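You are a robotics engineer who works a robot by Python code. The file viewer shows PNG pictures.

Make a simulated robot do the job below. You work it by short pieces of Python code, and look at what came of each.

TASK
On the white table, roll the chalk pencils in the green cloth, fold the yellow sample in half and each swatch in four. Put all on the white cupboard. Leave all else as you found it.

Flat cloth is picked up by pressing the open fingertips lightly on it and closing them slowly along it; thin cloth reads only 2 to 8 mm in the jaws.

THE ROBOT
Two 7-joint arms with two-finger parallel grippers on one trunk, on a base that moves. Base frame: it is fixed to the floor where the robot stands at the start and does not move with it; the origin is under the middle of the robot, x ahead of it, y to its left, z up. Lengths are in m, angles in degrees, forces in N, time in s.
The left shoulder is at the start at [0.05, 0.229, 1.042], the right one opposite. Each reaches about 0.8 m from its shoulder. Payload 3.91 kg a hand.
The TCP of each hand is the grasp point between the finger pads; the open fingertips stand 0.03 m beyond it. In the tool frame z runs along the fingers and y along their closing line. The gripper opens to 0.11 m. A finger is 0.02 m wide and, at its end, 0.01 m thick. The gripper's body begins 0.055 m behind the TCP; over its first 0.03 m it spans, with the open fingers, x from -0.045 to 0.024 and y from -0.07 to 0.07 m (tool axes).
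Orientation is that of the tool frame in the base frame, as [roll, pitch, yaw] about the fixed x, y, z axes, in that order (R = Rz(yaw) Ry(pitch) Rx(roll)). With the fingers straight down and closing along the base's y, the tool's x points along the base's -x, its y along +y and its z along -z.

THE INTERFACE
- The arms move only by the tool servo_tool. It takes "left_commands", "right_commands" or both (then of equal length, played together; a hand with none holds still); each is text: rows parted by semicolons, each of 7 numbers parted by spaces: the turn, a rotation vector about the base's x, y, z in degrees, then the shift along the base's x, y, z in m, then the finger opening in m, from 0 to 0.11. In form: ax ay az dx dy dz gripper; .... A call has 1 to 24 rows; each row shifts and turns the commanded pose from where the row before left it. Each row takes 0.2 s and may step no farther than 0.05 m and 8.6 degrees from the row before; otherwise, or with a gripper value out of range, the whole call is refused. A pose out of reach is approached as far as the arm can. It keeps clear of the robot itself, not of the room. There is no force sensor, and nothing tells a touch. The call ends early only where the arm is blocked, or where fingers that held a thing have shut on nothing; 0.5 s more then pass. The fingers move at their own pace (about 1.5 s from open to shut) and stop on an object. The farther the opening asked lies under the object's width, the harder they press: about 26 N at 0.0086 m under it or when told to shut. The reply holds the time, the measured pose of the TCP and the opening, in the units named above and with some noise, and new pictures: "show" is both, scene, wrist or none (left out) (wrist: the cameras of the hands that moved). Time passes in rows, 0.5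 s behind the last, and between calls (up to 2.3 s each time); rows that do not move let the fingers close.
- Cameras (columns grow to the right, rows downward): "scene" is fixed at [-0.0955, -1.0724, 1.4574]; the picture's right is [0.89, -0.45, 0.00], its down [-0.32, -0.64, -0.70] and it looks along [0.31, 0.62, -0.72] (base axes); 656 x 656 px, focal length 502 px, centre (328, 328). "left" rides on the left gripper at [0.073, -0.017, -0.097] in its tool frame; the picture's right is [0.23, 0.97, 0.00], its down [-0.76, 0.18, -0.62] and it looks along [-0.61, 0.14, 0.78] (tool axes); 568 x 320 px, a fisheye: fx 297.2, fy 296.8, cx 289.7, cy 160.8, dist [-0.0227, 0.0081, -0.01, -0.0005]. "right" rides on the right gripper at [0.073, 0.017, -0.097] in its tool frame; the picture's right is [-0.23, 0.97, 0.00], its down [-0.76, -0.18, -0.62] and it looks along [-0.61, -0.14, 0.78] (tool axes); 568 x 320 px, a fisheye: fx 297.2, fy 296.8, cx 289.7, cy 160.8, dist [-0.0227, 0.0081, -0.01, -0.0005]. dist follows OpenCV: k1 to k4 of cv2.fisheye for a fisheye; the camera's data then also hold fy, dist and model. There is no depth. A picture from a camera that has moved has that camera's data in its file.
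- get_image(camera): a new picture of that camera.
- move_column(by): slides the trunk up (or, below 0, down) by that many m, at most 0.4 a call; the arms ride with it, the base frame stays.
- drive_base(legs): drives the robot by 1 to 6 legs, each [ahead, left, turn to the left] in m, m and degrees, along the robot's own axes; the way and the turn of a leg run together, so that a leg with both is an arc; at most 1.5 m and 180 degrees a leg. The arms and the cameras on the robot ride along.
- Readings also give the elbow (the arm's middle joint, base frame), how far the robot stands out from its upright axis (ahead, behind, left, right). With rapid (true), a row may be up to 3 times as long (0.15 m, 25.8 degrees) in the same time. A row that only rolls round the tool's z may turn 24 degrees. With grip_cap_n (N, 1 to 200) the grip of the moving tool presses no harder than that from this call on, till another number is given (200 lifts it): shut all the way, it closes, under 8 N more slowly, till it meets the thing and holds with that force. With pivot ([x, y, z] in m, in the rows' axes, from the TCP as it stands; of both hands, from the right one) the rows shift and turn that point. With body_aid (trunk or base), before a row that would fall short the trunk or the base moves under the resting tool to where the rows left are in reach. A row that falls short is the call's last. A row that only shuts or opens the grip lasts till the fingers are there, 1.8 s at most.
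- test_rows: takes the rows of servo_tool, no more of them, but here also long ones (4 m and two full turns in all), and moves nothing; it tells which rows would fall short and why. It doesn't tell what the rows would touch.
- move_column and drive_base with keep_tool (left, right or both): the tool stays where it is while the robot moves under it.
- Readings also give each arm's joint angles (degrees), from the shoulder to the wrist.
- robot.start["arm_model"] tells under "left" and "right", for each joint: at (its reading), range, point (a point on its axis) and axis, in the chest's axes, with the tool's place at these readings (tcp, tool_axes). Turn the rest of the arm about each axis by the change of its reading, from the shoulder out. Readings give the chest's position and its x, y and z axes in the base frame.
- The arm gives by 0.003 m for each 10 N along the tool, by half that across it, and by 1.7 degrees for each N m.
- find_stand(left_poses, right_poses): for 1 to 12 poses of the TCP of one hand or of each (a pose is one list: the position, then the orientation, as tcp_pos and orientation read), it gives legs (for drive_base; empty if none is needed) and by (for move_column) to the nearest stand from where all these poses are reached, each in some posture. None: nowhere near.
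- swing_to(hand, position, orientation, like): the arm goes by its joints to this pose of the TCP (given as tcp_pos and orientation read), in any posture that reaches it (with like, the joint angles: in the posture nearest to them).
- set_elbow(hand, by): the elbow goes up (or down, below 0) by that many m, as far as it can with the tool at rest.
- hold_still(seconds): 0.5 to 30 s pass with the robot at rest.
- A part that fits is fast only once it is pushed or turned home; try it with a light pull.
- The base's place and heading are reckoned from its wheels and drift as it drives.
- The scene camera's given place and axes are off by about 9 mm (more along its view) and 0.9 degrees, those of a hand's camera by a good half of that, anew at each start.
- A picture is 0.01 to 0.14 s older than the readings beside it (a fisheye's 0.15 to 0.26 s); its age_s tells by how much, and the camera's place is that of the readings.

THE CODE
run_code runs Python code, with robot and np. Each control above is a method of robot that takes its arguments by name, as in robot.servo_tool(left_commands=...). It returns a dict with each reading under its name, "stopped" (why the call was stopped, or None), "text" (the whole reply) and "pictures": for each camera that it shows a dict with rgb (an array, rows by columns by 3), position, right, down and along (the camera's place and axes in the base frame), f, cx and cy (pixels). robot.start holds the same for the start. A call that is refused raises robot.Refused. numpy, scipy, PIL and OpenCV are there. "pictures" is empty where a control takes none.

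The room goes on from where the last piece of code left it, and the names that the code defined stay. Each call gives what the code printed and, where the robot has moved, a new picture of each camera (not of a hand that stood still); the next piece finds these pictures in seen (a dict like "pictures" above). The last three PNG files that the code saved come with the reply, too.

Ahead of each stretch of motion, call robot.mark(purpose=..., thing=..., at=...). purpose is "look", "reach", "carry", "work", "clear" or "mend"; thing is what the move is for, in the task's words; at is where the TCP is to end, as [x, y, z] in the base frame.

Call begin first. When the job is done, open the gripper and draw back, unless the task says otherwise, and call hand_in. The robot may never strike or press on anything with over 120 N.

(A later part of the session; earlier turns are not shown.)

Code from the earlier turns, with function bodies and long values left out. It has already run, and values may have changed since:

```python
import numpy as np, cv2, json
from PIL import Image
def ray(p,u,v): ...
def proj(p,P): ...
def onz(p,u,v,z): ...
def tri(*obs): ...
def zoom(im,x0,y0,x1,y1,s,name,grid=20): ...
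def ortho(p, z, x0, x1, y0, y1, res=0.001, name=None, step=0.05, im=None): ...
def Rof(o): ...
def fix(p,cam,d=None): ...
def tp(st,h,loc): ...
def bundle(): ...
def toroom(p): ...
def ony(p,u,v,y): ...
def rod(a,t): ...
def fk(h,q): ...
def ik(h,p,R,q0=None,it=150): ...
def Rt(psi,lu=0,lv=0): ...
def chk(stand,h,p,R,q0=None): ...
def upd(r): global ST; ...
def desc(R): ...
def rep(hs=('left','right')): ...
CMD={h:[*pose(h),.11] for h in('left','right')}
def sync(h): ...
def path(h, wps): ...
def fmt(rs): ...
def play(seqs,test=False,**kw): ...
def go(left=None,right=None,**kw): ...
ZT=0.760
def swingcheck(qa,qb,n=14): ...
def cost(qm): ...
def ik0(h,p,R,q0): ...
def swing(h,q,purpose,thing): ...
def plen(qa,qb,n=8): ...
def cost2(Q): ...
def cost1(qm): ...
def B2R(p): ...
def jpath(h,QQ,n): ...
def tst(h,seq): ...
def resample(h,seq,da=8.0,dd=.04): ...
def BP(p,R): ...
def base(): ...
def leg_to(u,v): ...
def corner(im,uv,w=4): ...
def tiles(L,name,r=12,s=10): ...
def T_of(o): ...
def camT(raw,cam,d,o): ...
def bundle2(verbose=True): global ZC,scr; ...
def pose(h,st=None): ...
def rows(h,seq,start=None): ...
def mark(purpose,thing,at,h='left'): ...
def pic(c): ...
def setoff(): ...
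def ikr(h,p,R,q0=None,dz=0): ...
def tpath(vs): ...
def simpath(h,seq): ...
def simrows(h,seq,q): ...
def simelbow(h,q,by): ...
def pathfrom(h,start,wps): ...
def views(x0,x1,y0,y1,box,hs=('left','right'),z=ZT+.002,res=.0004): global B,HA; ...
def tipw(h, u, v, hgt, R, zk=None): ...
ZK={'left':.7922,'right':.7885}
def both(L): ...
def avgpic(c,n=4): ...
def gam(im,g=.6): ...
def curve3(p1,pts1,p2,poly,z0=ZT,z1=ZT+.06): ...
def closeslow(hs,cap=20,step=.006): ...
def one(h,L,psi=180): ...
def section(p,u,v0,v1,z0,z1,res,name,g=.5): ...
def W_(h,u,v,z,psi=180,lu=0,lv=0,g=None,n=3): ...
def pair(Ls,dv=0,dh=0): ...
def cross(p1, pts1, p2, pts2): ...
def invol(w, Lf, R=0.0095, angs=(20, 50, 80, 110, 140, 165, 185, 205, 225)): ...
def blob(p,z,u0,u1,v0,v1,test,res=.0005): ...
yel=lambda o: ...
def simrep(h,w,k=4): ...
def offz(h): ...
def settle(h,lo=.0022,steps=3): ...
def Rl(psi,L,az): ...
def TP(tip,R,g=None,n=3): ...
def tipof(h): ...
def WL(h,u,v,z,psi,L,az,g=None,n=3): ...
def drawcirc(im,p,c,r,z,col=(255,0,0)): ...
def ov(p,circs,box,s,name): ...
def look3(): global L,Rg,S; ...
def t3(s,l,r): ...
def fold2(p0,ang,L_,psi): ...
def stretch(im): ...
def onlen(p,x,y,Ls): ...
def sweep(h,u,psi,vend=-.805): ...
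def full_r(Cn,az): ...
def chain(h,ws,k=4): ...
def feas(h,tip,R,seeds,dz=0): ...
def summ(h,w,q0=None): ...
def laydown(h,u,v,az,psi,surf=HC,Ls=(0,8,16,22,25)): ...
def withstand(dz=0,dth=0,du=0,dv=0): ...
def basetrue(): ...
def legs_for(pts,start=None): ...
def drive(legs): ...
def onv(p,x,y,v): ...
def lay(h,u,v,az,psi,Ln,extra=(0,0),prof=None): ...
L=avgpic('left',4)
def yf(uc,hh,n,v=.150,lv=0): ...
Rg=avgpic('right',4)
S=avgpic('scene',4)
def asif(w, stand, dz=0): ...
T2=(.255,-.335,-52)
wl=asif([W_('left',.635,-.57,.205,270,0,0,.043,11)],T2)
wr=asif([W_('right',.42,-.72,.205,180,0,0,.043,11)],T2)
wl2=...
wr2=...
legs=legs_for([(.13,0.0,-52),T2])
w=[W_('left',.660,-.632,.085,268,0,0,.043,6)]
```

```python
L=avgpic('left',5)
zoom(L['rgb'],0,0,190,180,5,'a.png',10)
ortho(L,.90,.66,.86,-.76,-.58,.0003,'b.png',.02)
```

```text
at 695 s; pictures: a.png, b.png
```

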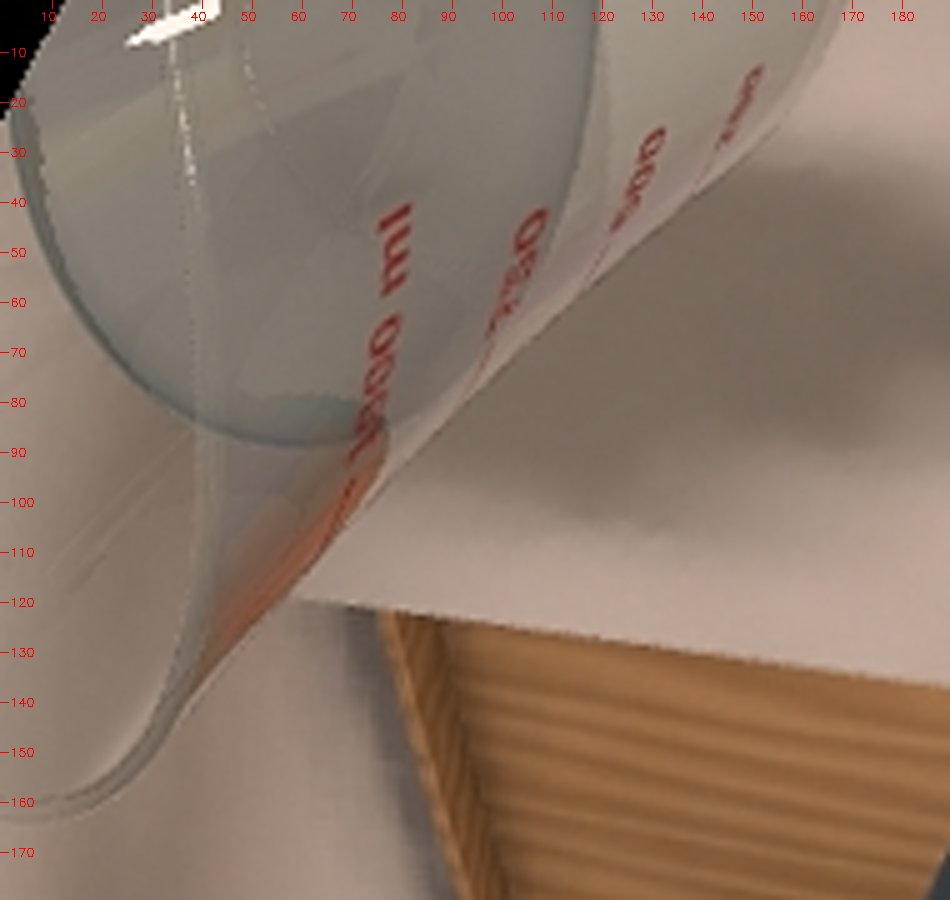

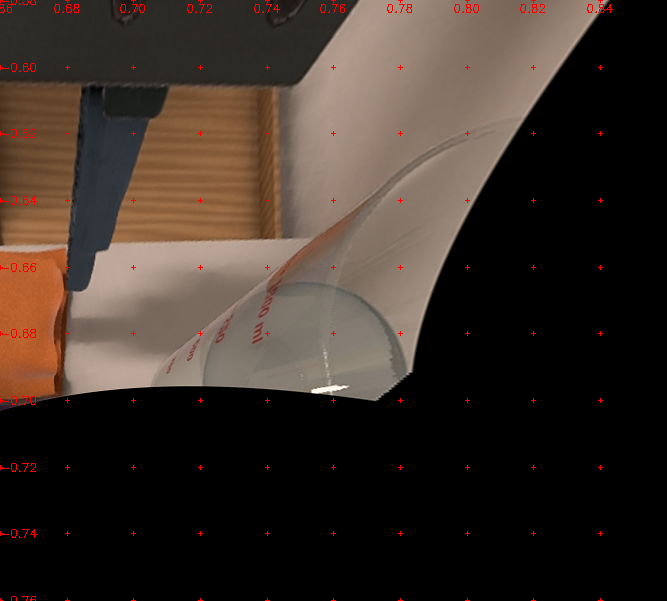

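```python
import linecache
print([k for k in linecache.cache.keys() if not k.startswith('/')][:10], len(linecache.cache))
print(yf.__code__.co_filename, lay.__code__.co_filename)
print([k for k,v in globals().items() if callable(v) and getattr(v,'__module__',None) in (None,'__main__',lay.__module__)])
print(ZK)
```

```text
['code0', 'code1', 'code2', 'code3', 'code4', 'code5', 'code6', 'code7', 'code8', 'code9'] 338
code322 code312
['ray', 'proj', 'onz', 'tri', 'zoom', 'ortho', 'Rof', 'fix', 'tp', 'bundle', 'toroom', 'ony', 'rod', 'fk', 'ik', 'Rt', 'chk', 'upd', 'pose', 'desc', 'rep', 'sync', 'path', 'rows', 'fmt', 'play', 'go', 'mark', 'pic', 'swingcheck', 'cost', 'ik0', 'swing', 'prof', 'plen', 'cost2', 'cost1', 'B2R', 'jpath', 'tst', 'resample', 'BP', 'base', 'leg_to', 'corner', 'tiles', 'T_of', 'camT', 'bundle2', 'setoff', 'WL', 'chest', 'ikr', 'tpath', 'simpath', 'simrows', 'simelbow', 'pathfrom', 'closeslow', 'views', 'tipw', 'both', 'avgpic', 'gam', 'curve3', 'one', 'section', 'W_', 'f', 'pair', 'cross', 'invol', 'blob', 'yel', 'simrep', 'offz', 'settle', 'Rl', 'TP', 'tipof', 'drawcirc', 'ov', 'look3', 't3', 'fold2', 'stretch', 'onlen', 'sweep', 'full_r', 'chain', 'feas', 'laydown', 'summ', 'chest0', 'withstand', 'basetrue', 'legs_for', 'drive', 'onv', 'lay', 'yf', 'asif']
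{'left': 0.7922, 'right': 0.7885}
at 695 s; pictures: none, as the robot has not moved
```

```python
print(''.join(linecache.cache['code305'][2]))
w=[W_('left',.667,-.621,.05,267.5,2,0,.044,2),W_('left',.6685,-.620,.022,267,3,0,.044,3)]
mark('reach','orange swatch',[.67,-.62,.795],'left')
go(left=w)
rep(('left',));print(tipof('left'))
look3()
Image.fromarray(np.vstack([cv2.resize(x['rgb'],None,fx=2,fy=2,interpolation=cv2.INTER_CUBIC) for x in (L,)])).save('c.png')
a=ortho(L,ZT+.002,.56,.78,-.70,-.53,.00025,'a.png',.01)
zoom(S['rgb'],500,300,656,460,6,'b.png',10)
```

```text
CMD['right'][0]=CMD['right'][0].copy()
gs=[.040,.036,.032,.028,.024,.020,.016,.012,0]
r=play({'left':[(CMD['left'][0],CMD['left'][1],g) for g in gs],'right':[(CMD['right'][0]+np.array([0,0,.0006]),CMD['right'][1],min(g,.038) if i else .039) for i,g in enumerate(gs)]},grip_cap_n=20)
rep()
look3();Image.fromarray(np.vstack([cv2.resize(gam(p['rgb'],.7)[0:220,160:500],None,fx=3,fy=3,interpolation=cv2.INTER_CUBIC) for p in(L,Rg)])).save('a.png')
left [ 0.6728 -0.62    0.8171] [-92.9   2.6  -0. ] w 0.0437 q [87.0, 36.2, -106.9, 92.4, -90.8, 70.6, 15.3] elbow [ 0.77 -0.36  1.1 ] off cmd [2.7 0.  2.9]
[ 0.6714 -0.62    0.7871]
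at 696 s; pictures: scene, left, c.png, a.png, b.png
```

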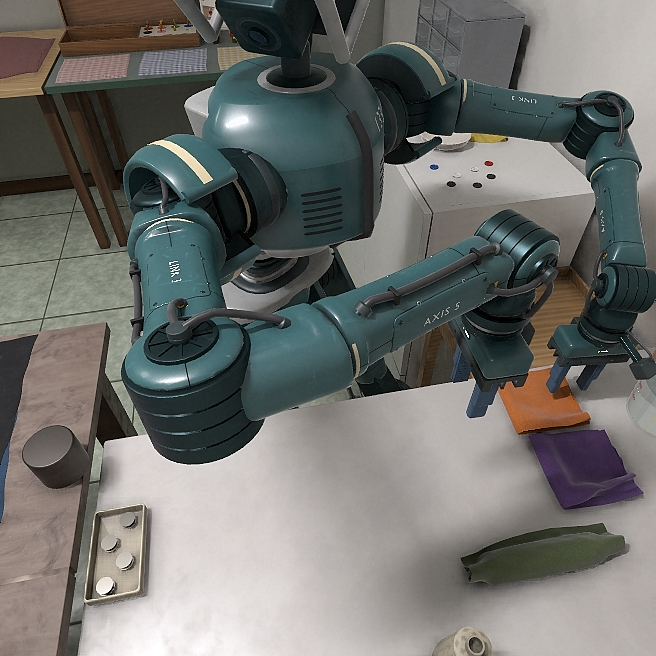

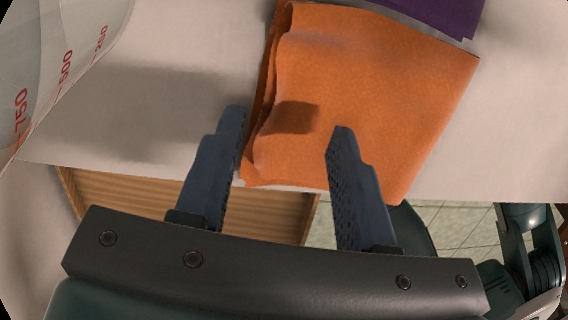

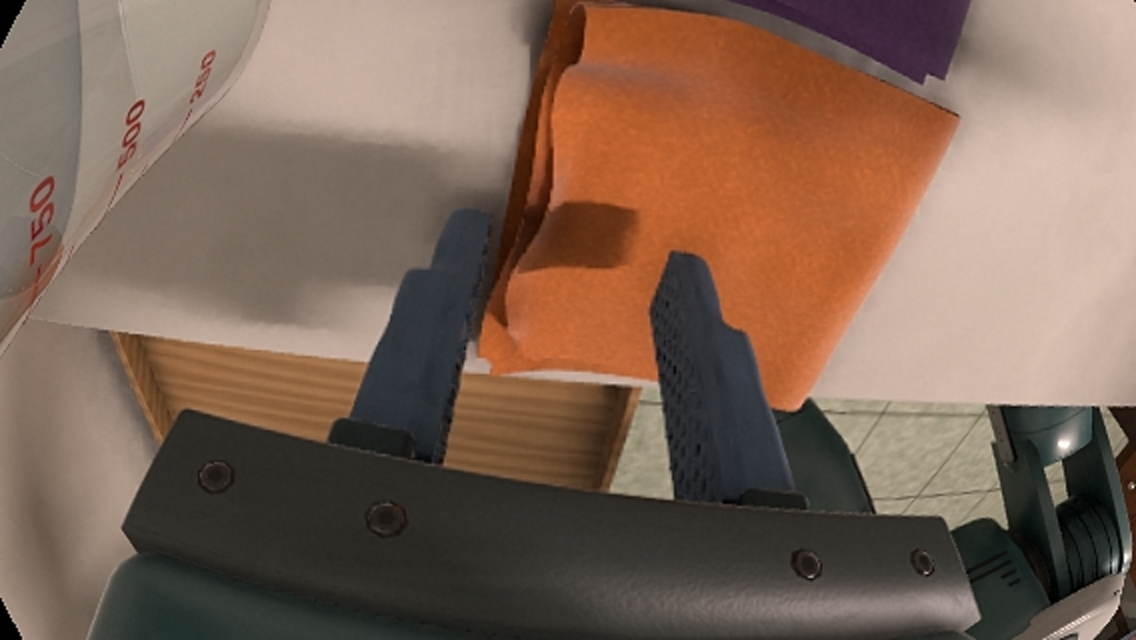

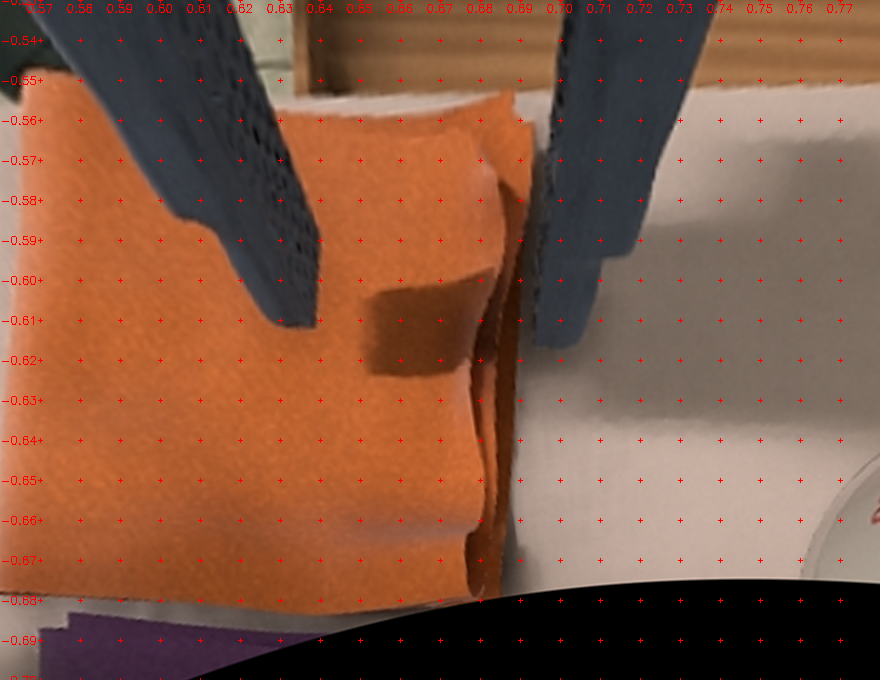

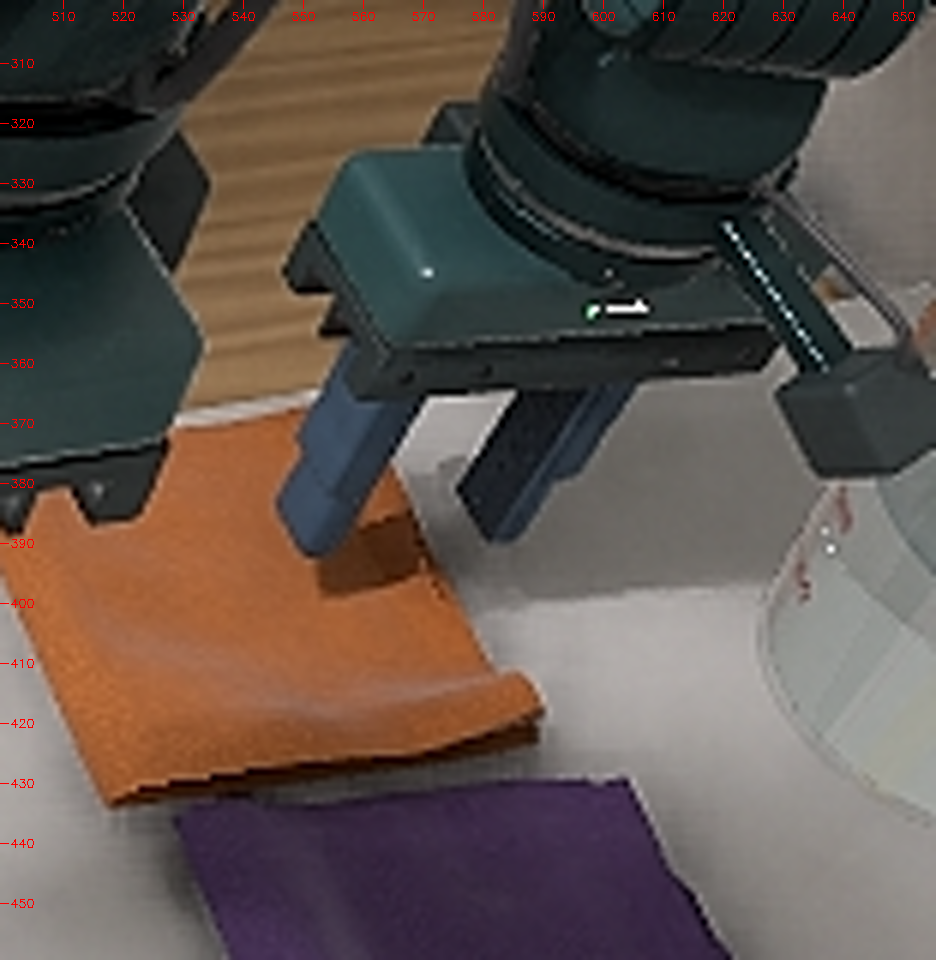

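```python
go(left=[W_('left',.668,-.620,.008,267,3,0,.044,2),W_('left',.668,-.620,-.0008,267,3,0,.044,2)])
rep(('left',));print(tipof('left'))
L=avgpic('left',2);Image.fromarray(cv2.resize(gam(L['rgb'],.7)[0:220,160:500],None,fx=3,fy=3,interpolation=cv2.INTER_CUBIC)).save('a.png')
```

```text
left [ 0.6717 -0.6199  0.7953] [-92.9   2.5  -0. ] w 0.0437 q [84.6, 35.3, -107.6, 90.8, -92.4, 68.6, 15.3] elbow [ 0.76 -0.36  1.09] off cmd [2.1 0.1 3.9]
[ 0.6704 -0.6198  0.7653]
at 697 s; pictures: scene, left, a.png
```

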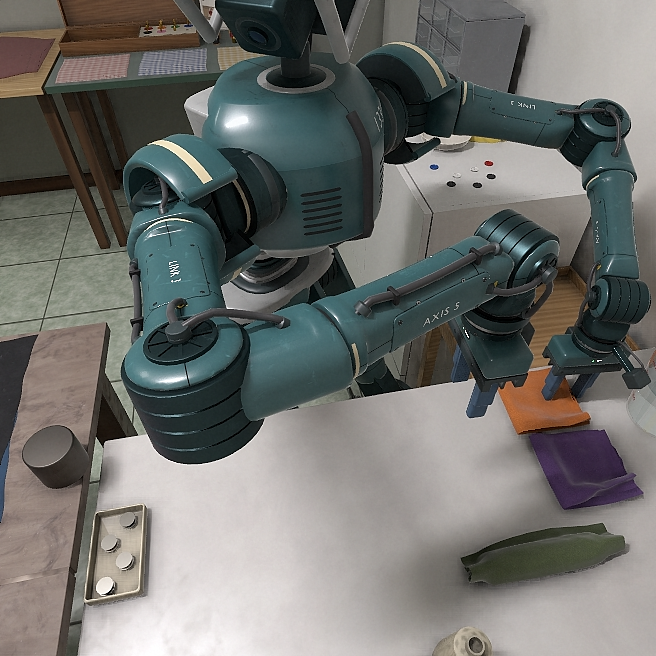

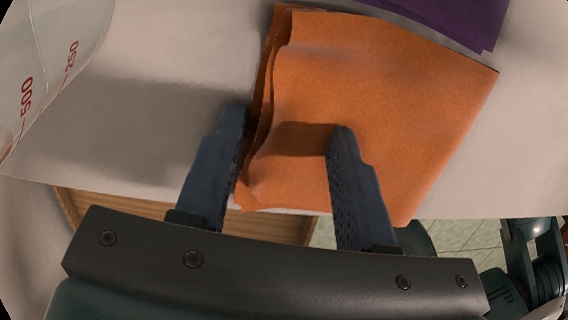

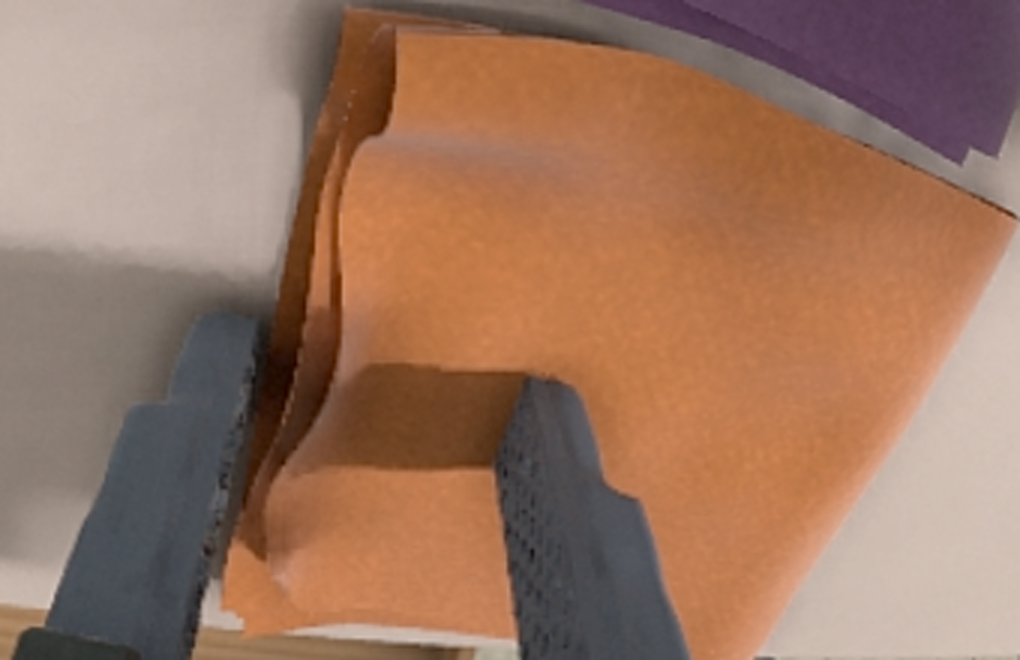

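```python
gs=[.040,.036,.032,.028,.024,.020,.016,.012,0]
p=CMD['left'][0]-np.array([0,0,.0007])
r=play({'left':[(p,CMD['left'][1],g) for g in gs]},grip_cap_n=20)
rep(('left',))
L=avgpic('left',2);Image.fromarray(cv2.resize(gam(L['rgb'],.7)[0:240,160:500],None,fx=3,fy=3,interpolation=cv2.INTER_CUBIC)).save('a.png')
ortho(L,ZT+.004,.56,.78,-.70,-.53,.00025,'b.png',.01)
```

```text
left [ 0.6715 -0.6193  0.7962] [-92.6   2.7   0.2] w 0.0027 q [84.5, 35.5, -107.4, 90.9, -92.3, 68.6, 15.4] elbow [ 0.76 -0.36  1.09] off cmd [2.  0.7 5.5]
at 701 s; pictures: scene, left, a.png, b.png
```

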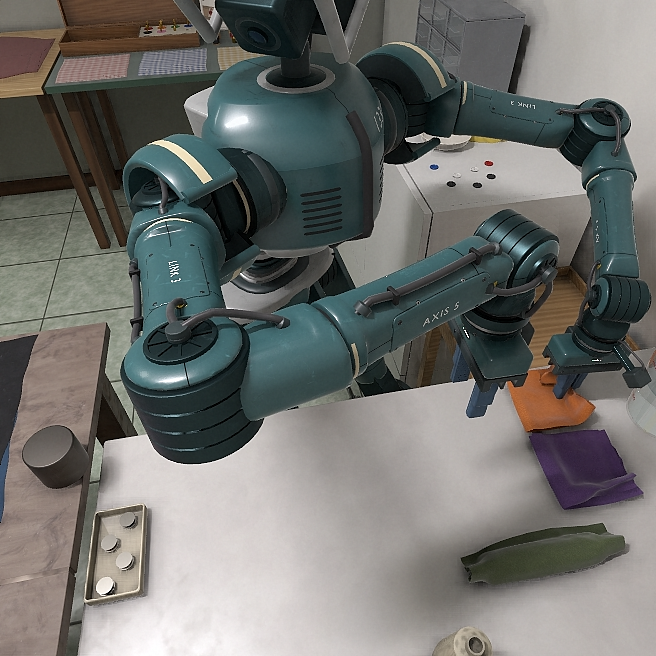

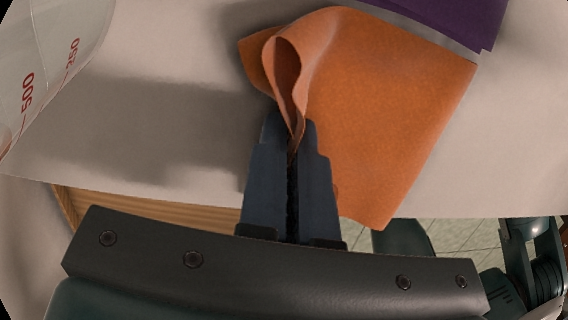

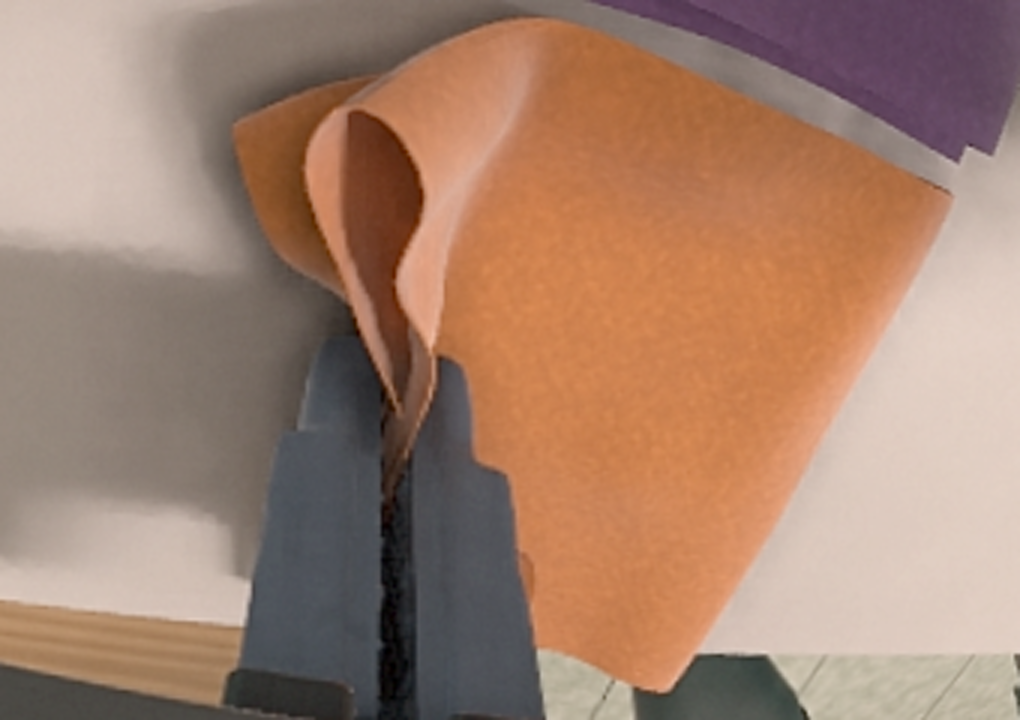

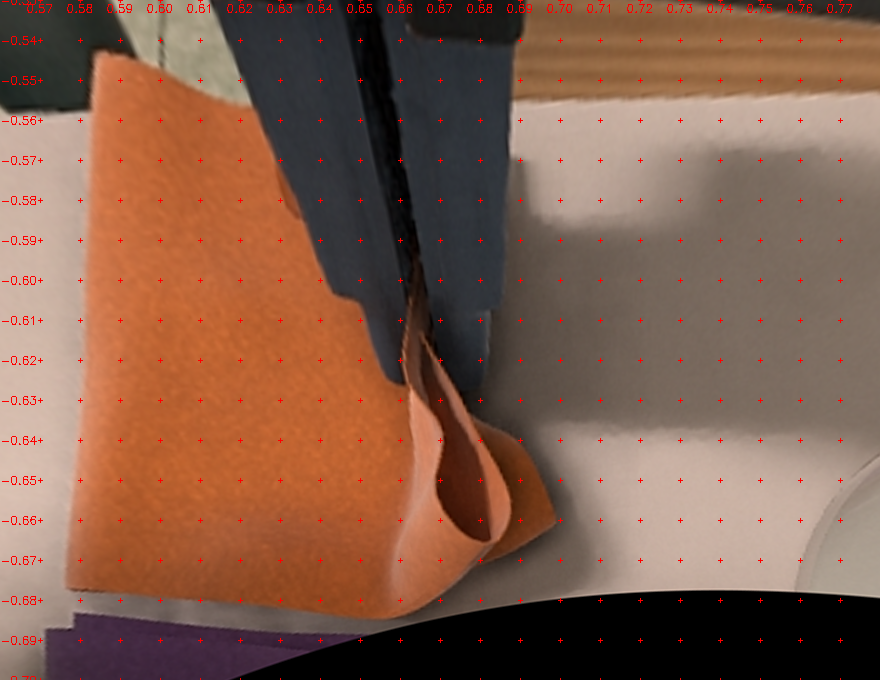

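```python
mark('carry','orange swatch',[.655,-.62,.83],'left')
go(left=[W_('left',.666,-.620,.016,267,2.5,0,None,2),W_('left',.660,-.620,.034,267,2,0,None,2)])
rep(('left',))
look3()
Image.fromarray(cv2.resize(gam(L['rgb'],.7)[0:240,160:500],None,fx=3,fy=3,interpolation=cv2.INTER_CUBIC)).save('a.png')
zoom(S['rgb'],490,340,630,450,7,'b.png',10)
```

```text
left [ 0.6632 -0.6195  0.8293] [-92.6   1.6  -0.2] w 0.0027 q [88.1, 36.0, -106.2, 94.8, -91.5, 72.4, 18.4] elbow [ 0.77 -0.36  1.11] off cmd [2.1 0.5 3.1]
at 702 s; pictures: scene, left, a.png, b.png
```

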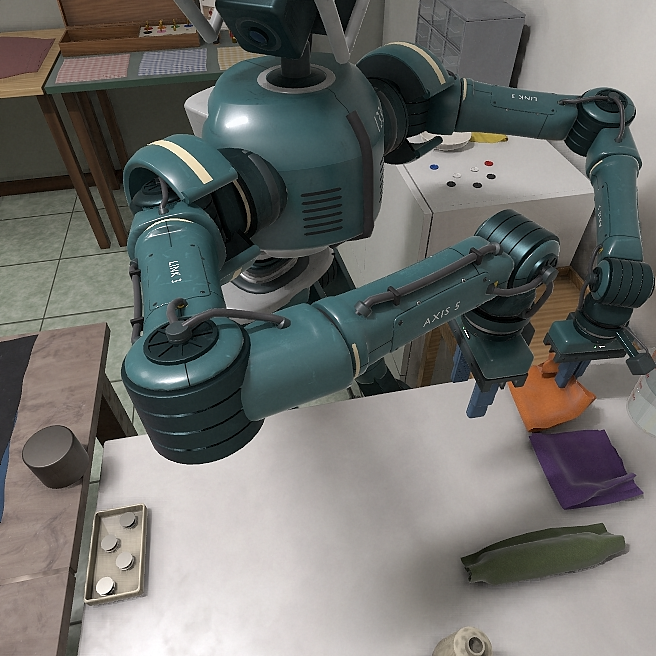

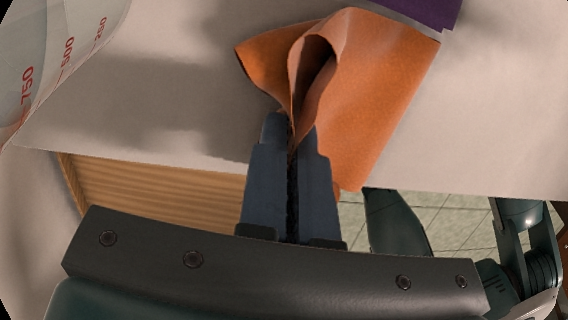

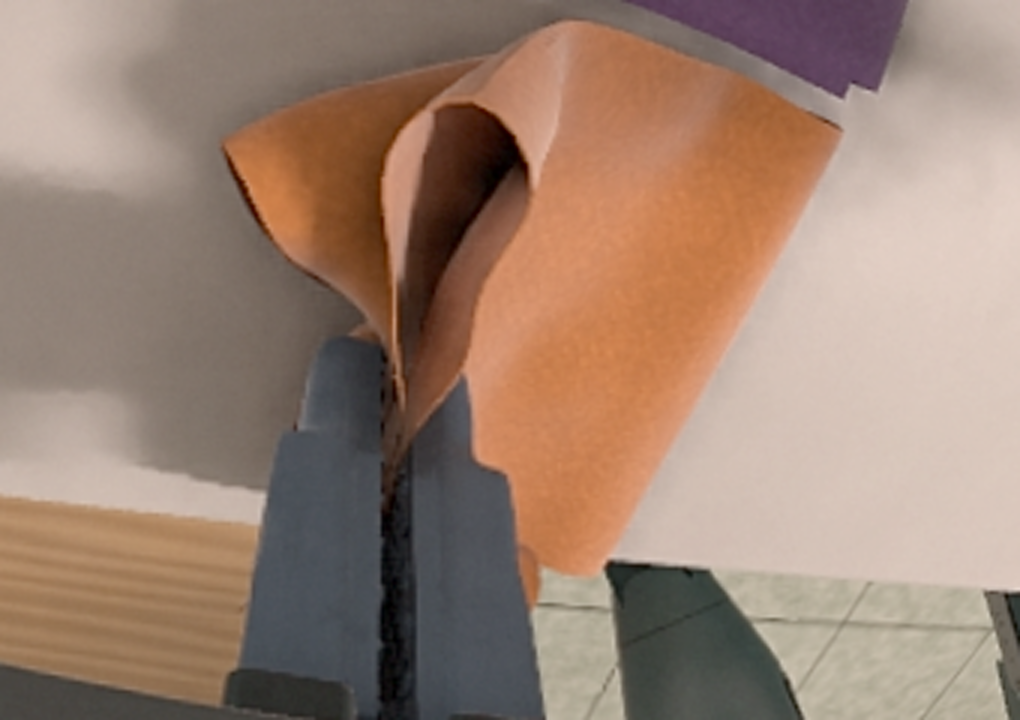

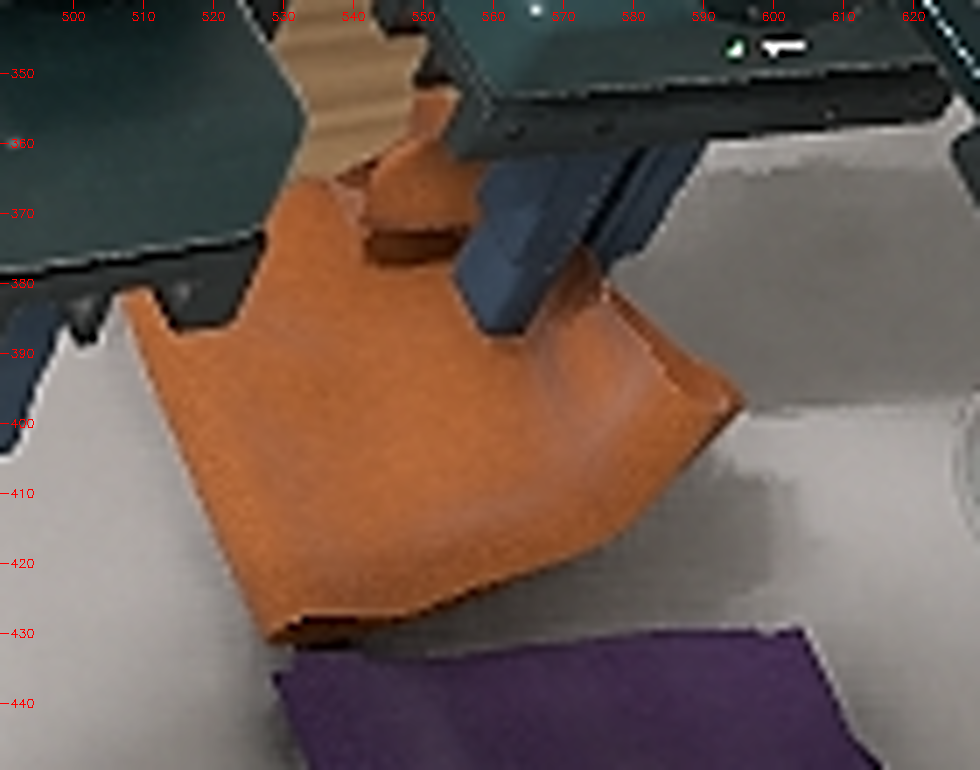

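```python
go(left=[W_('left',.642,-.620,.07,267,1,0,None,3),W_('left',.632,-.615,.135,267,0,0,None,4)])
rep(('left',))
look3()
Image.fromarray(np.vstack([cv2.resize(gam(p['rgb'],.8),None,fx=2,fy=2,interpolation=cv2.INTER_CUBIC) for p in(L,Rg)])).save('c.png')
zoom(S['rgb'],490,300,640,450,7,'b.png',10)
```

```text
left [ 0.6337 -0.6138  0.9296] [-92.7  -0.5   0. ] w 0.0027 q [99.2, 36.5, -102.4, 103.8, -84.8, 81.9, 25.5] elbow [ 0.77 -0.35  1.16] off cmd [1.7 1.2 2.4]
at 705 s; pictures: scene, left, c.png, b.png
```

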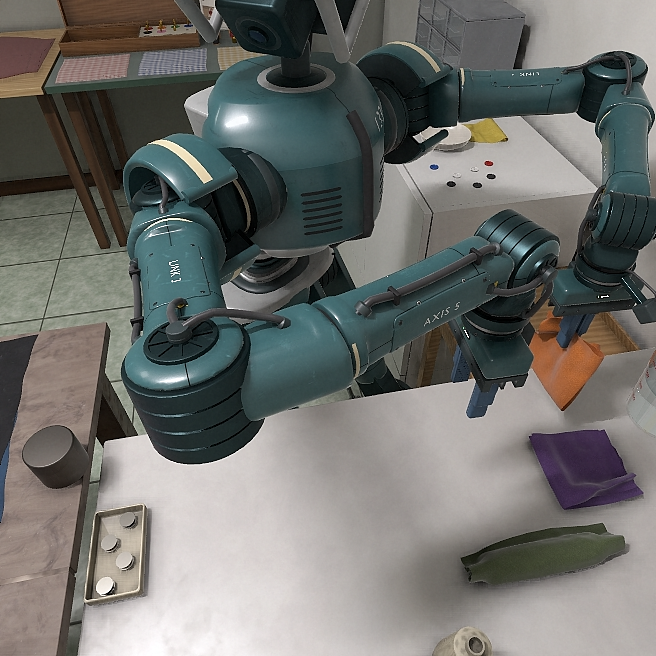

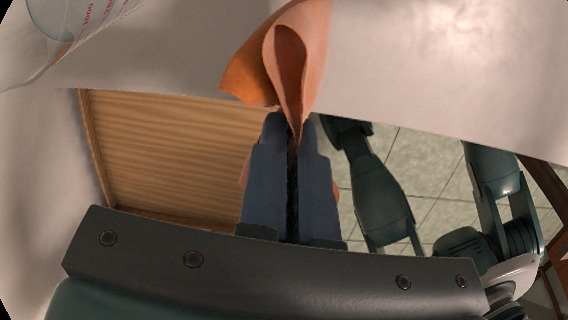

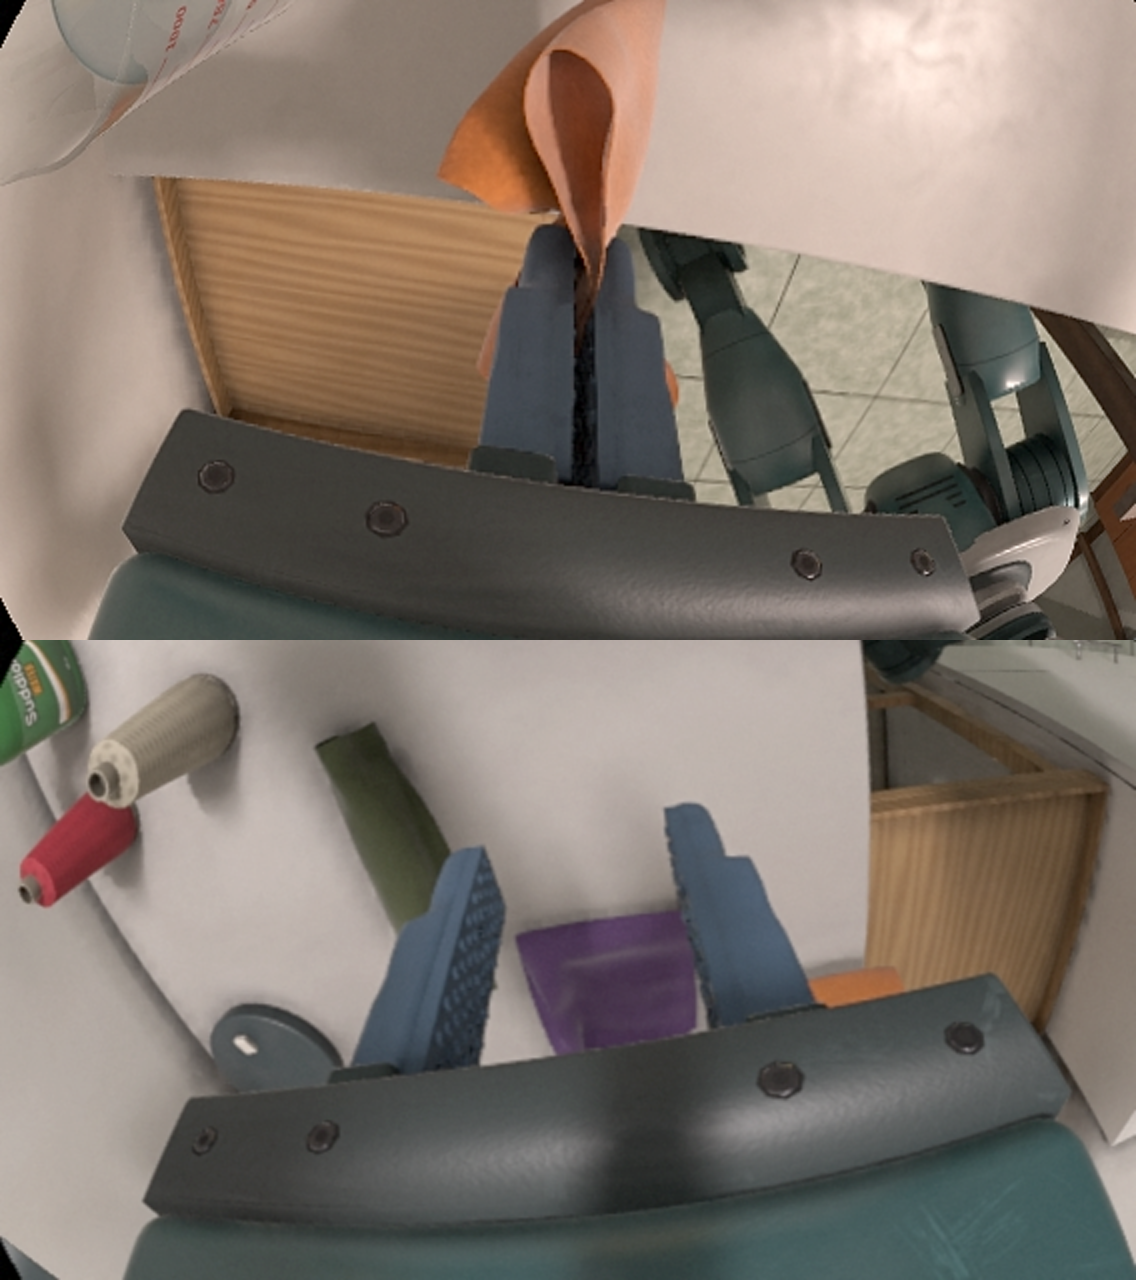

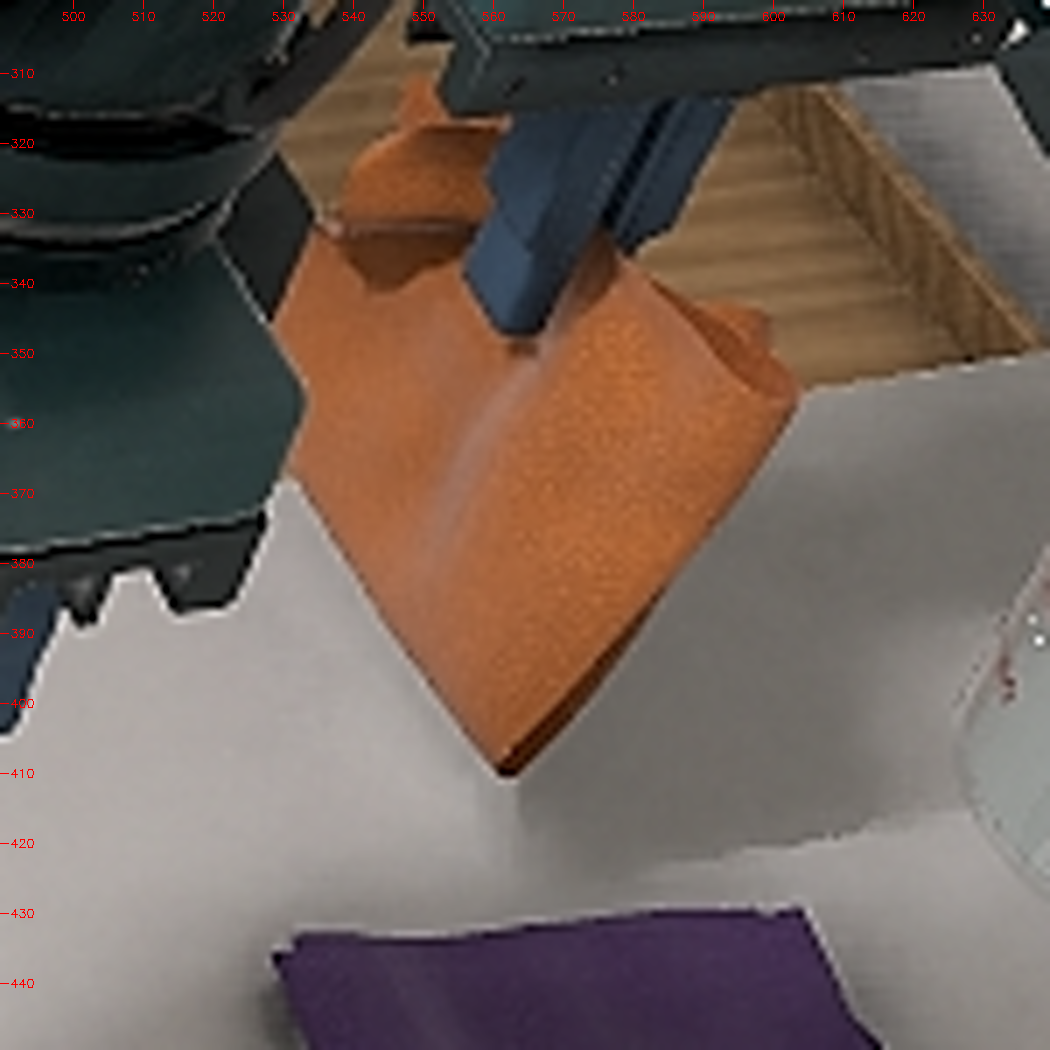

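```python
wl=[W_('left',.65,-.56,.19,272,0,0,None,4),W_('left',.685,-.46,.225,285,0,0,None,5)]
wr=[W_('right',.47,-.722,.18,180,0,0,.044,6),W_('right',.585,-.716,.11,180,0,0,.044,5),W_('right',.622,-.712,.065,179,0,2,.044,4)]
summ('left',wl);summ('right',wr)
r=go(left=wl,right=wr,test=True)
if 'every row' in r['text']:
    mark('reach','purple swatch',[.635,-.71,.795],'right')
    go(left=wl,right=wr)
    rep()
    look3()
    Image.fromarray(np.vstack([cv2.resize(gam(p['rgb'],.7),None,fx=2,fy=2,interpolation=cv2.INTER_CUBIC) for p in(L,Rg)])).save('c.png')
    ortho(Rg,ZT+.004,.54,.76,-.84,-.64,.00025,'a.png',.01,im=gam(Rg['rgb'],.6))
```

```text
err 0.0 margins [ 57.  60.  45.  20.  80.  20. 139.] elbow zmin 1.16 last [113.  68. -99. 124. -76.  95.  33.] [ 0.76 -0.17  1.17]
  err 0.0 margins [ 67.  18.  45.  33.  63.  26. 148.] elbow zmin 1.1 last [  87.   -5. -102.   58.   92.  -79.   12.] [ 0.33 -0.74  1.1 ]
every row is in reach
left [ 0.6865 -0.4589  1.0197] [-74.9  -0.4  -0.3] w 0.0027 q [111.5, 67.7, -96.6, 123.8, -76.1, 96.9, 33.6] elbow [ 0.77 -0.18  1.17] off cmd [1.5 1.1 2.5]
right [ 0.6239 -0.7146  0.8531] [179.3   0.    2.1] w 0.0429 q [86.3, -5.0, -101.2, 56.4, 90.8, -79.3, 10.5] elbow [ 0.34 -0.75  1.1 ] off cmd [ 1.9 -3.7 -0.4]
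at 708 s; pictures: scene, right, left, c.png, a.png
```

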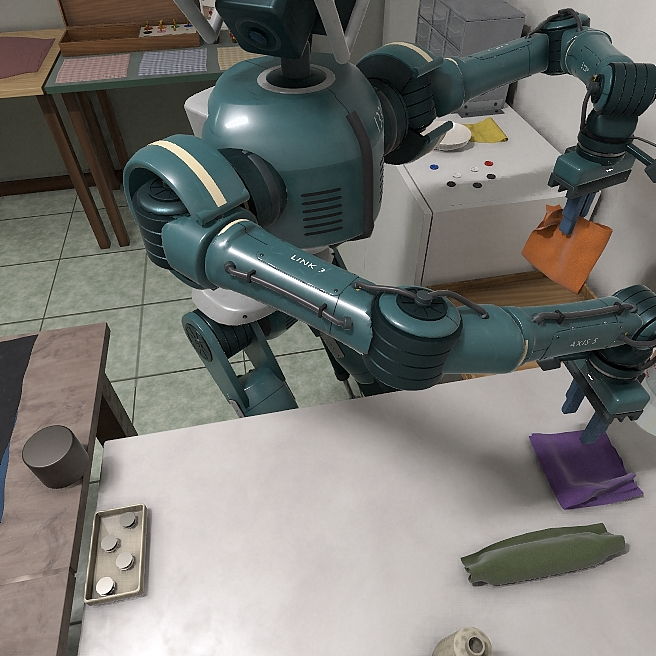

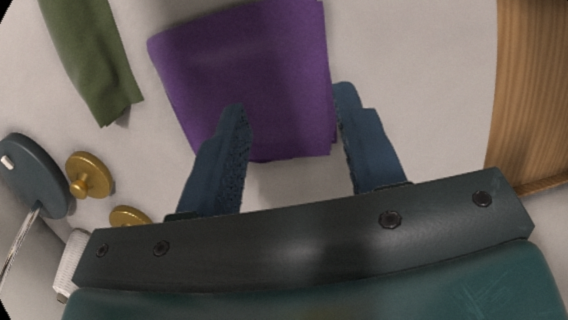

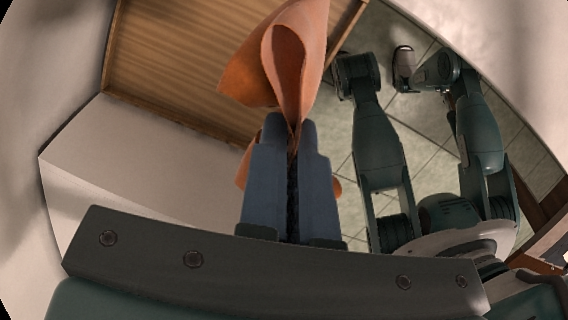

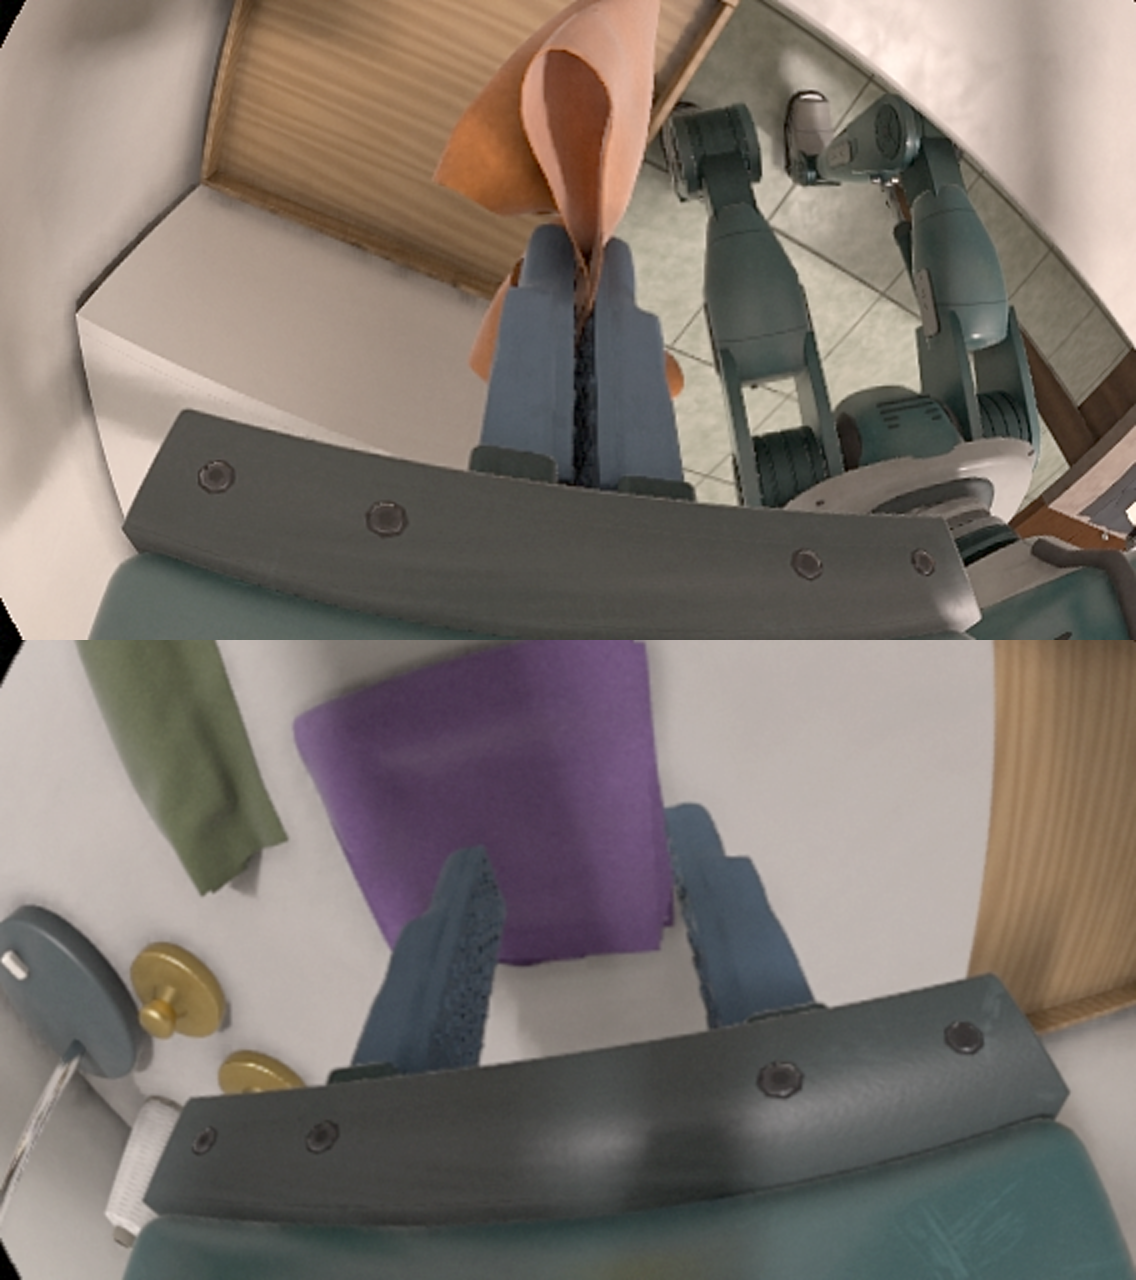

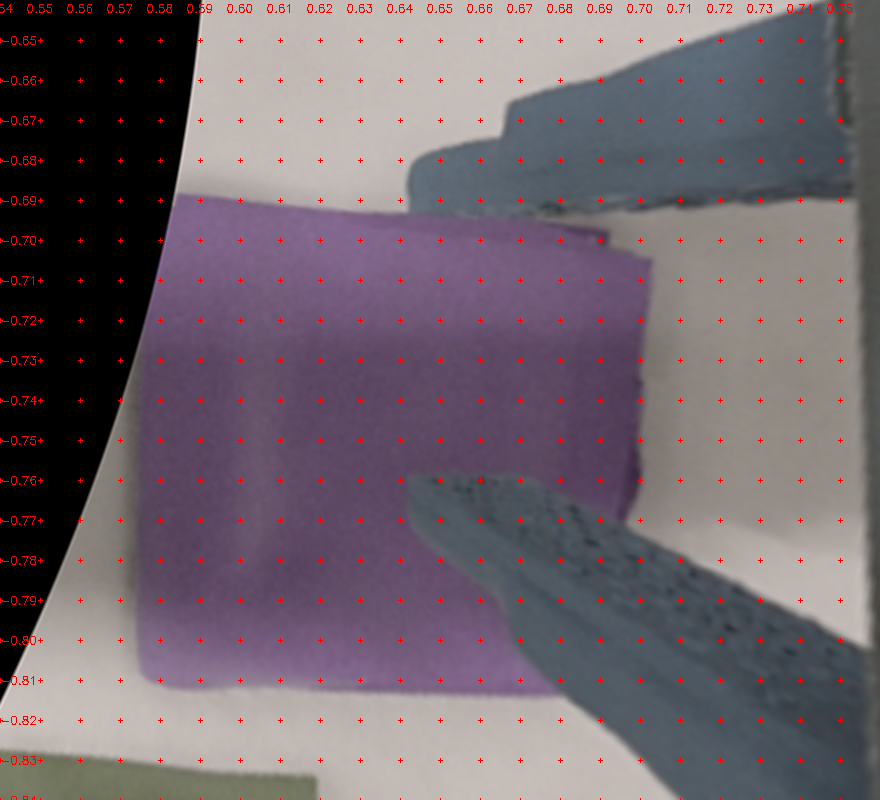

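```python
wr=[WL('right',.633,-.709,.04,176.5,2.5,86,.044,2),WL('right',.636,-.708,.02,175.5,2.8,85.5,.044,2)]
go(right=wr);rep(('right',));print(tipof('right'))
Rg=avgpic('right',3)
Image.fromarray(cv2.resize(gam(Rg['rgb'],.6),None,fx=2,fy=2,interpolation=cv2.INTER_CUBIC)).save('c.png')
ortho(Rg,ZT+.002,.56,.76,-.82,-.65,.00022,'a.png',.01,im=gam(Rg['rgb'],.6))
```

```text
right [ 0.6379 -0.7093  0.8084] [175.5   0.5   3. ] w 0.0429 q [80.8, -10.8, -102.7, 46.2, 88.0, -76.8, 11.0] elbow [ 0.36 -0.72  1.07] off cmd [ 1.8 -2.8 -0. ]
[ 0.6376 -0.7109  0.7785]
at 710 s; pictures: scene, right, c.png, a.png
```

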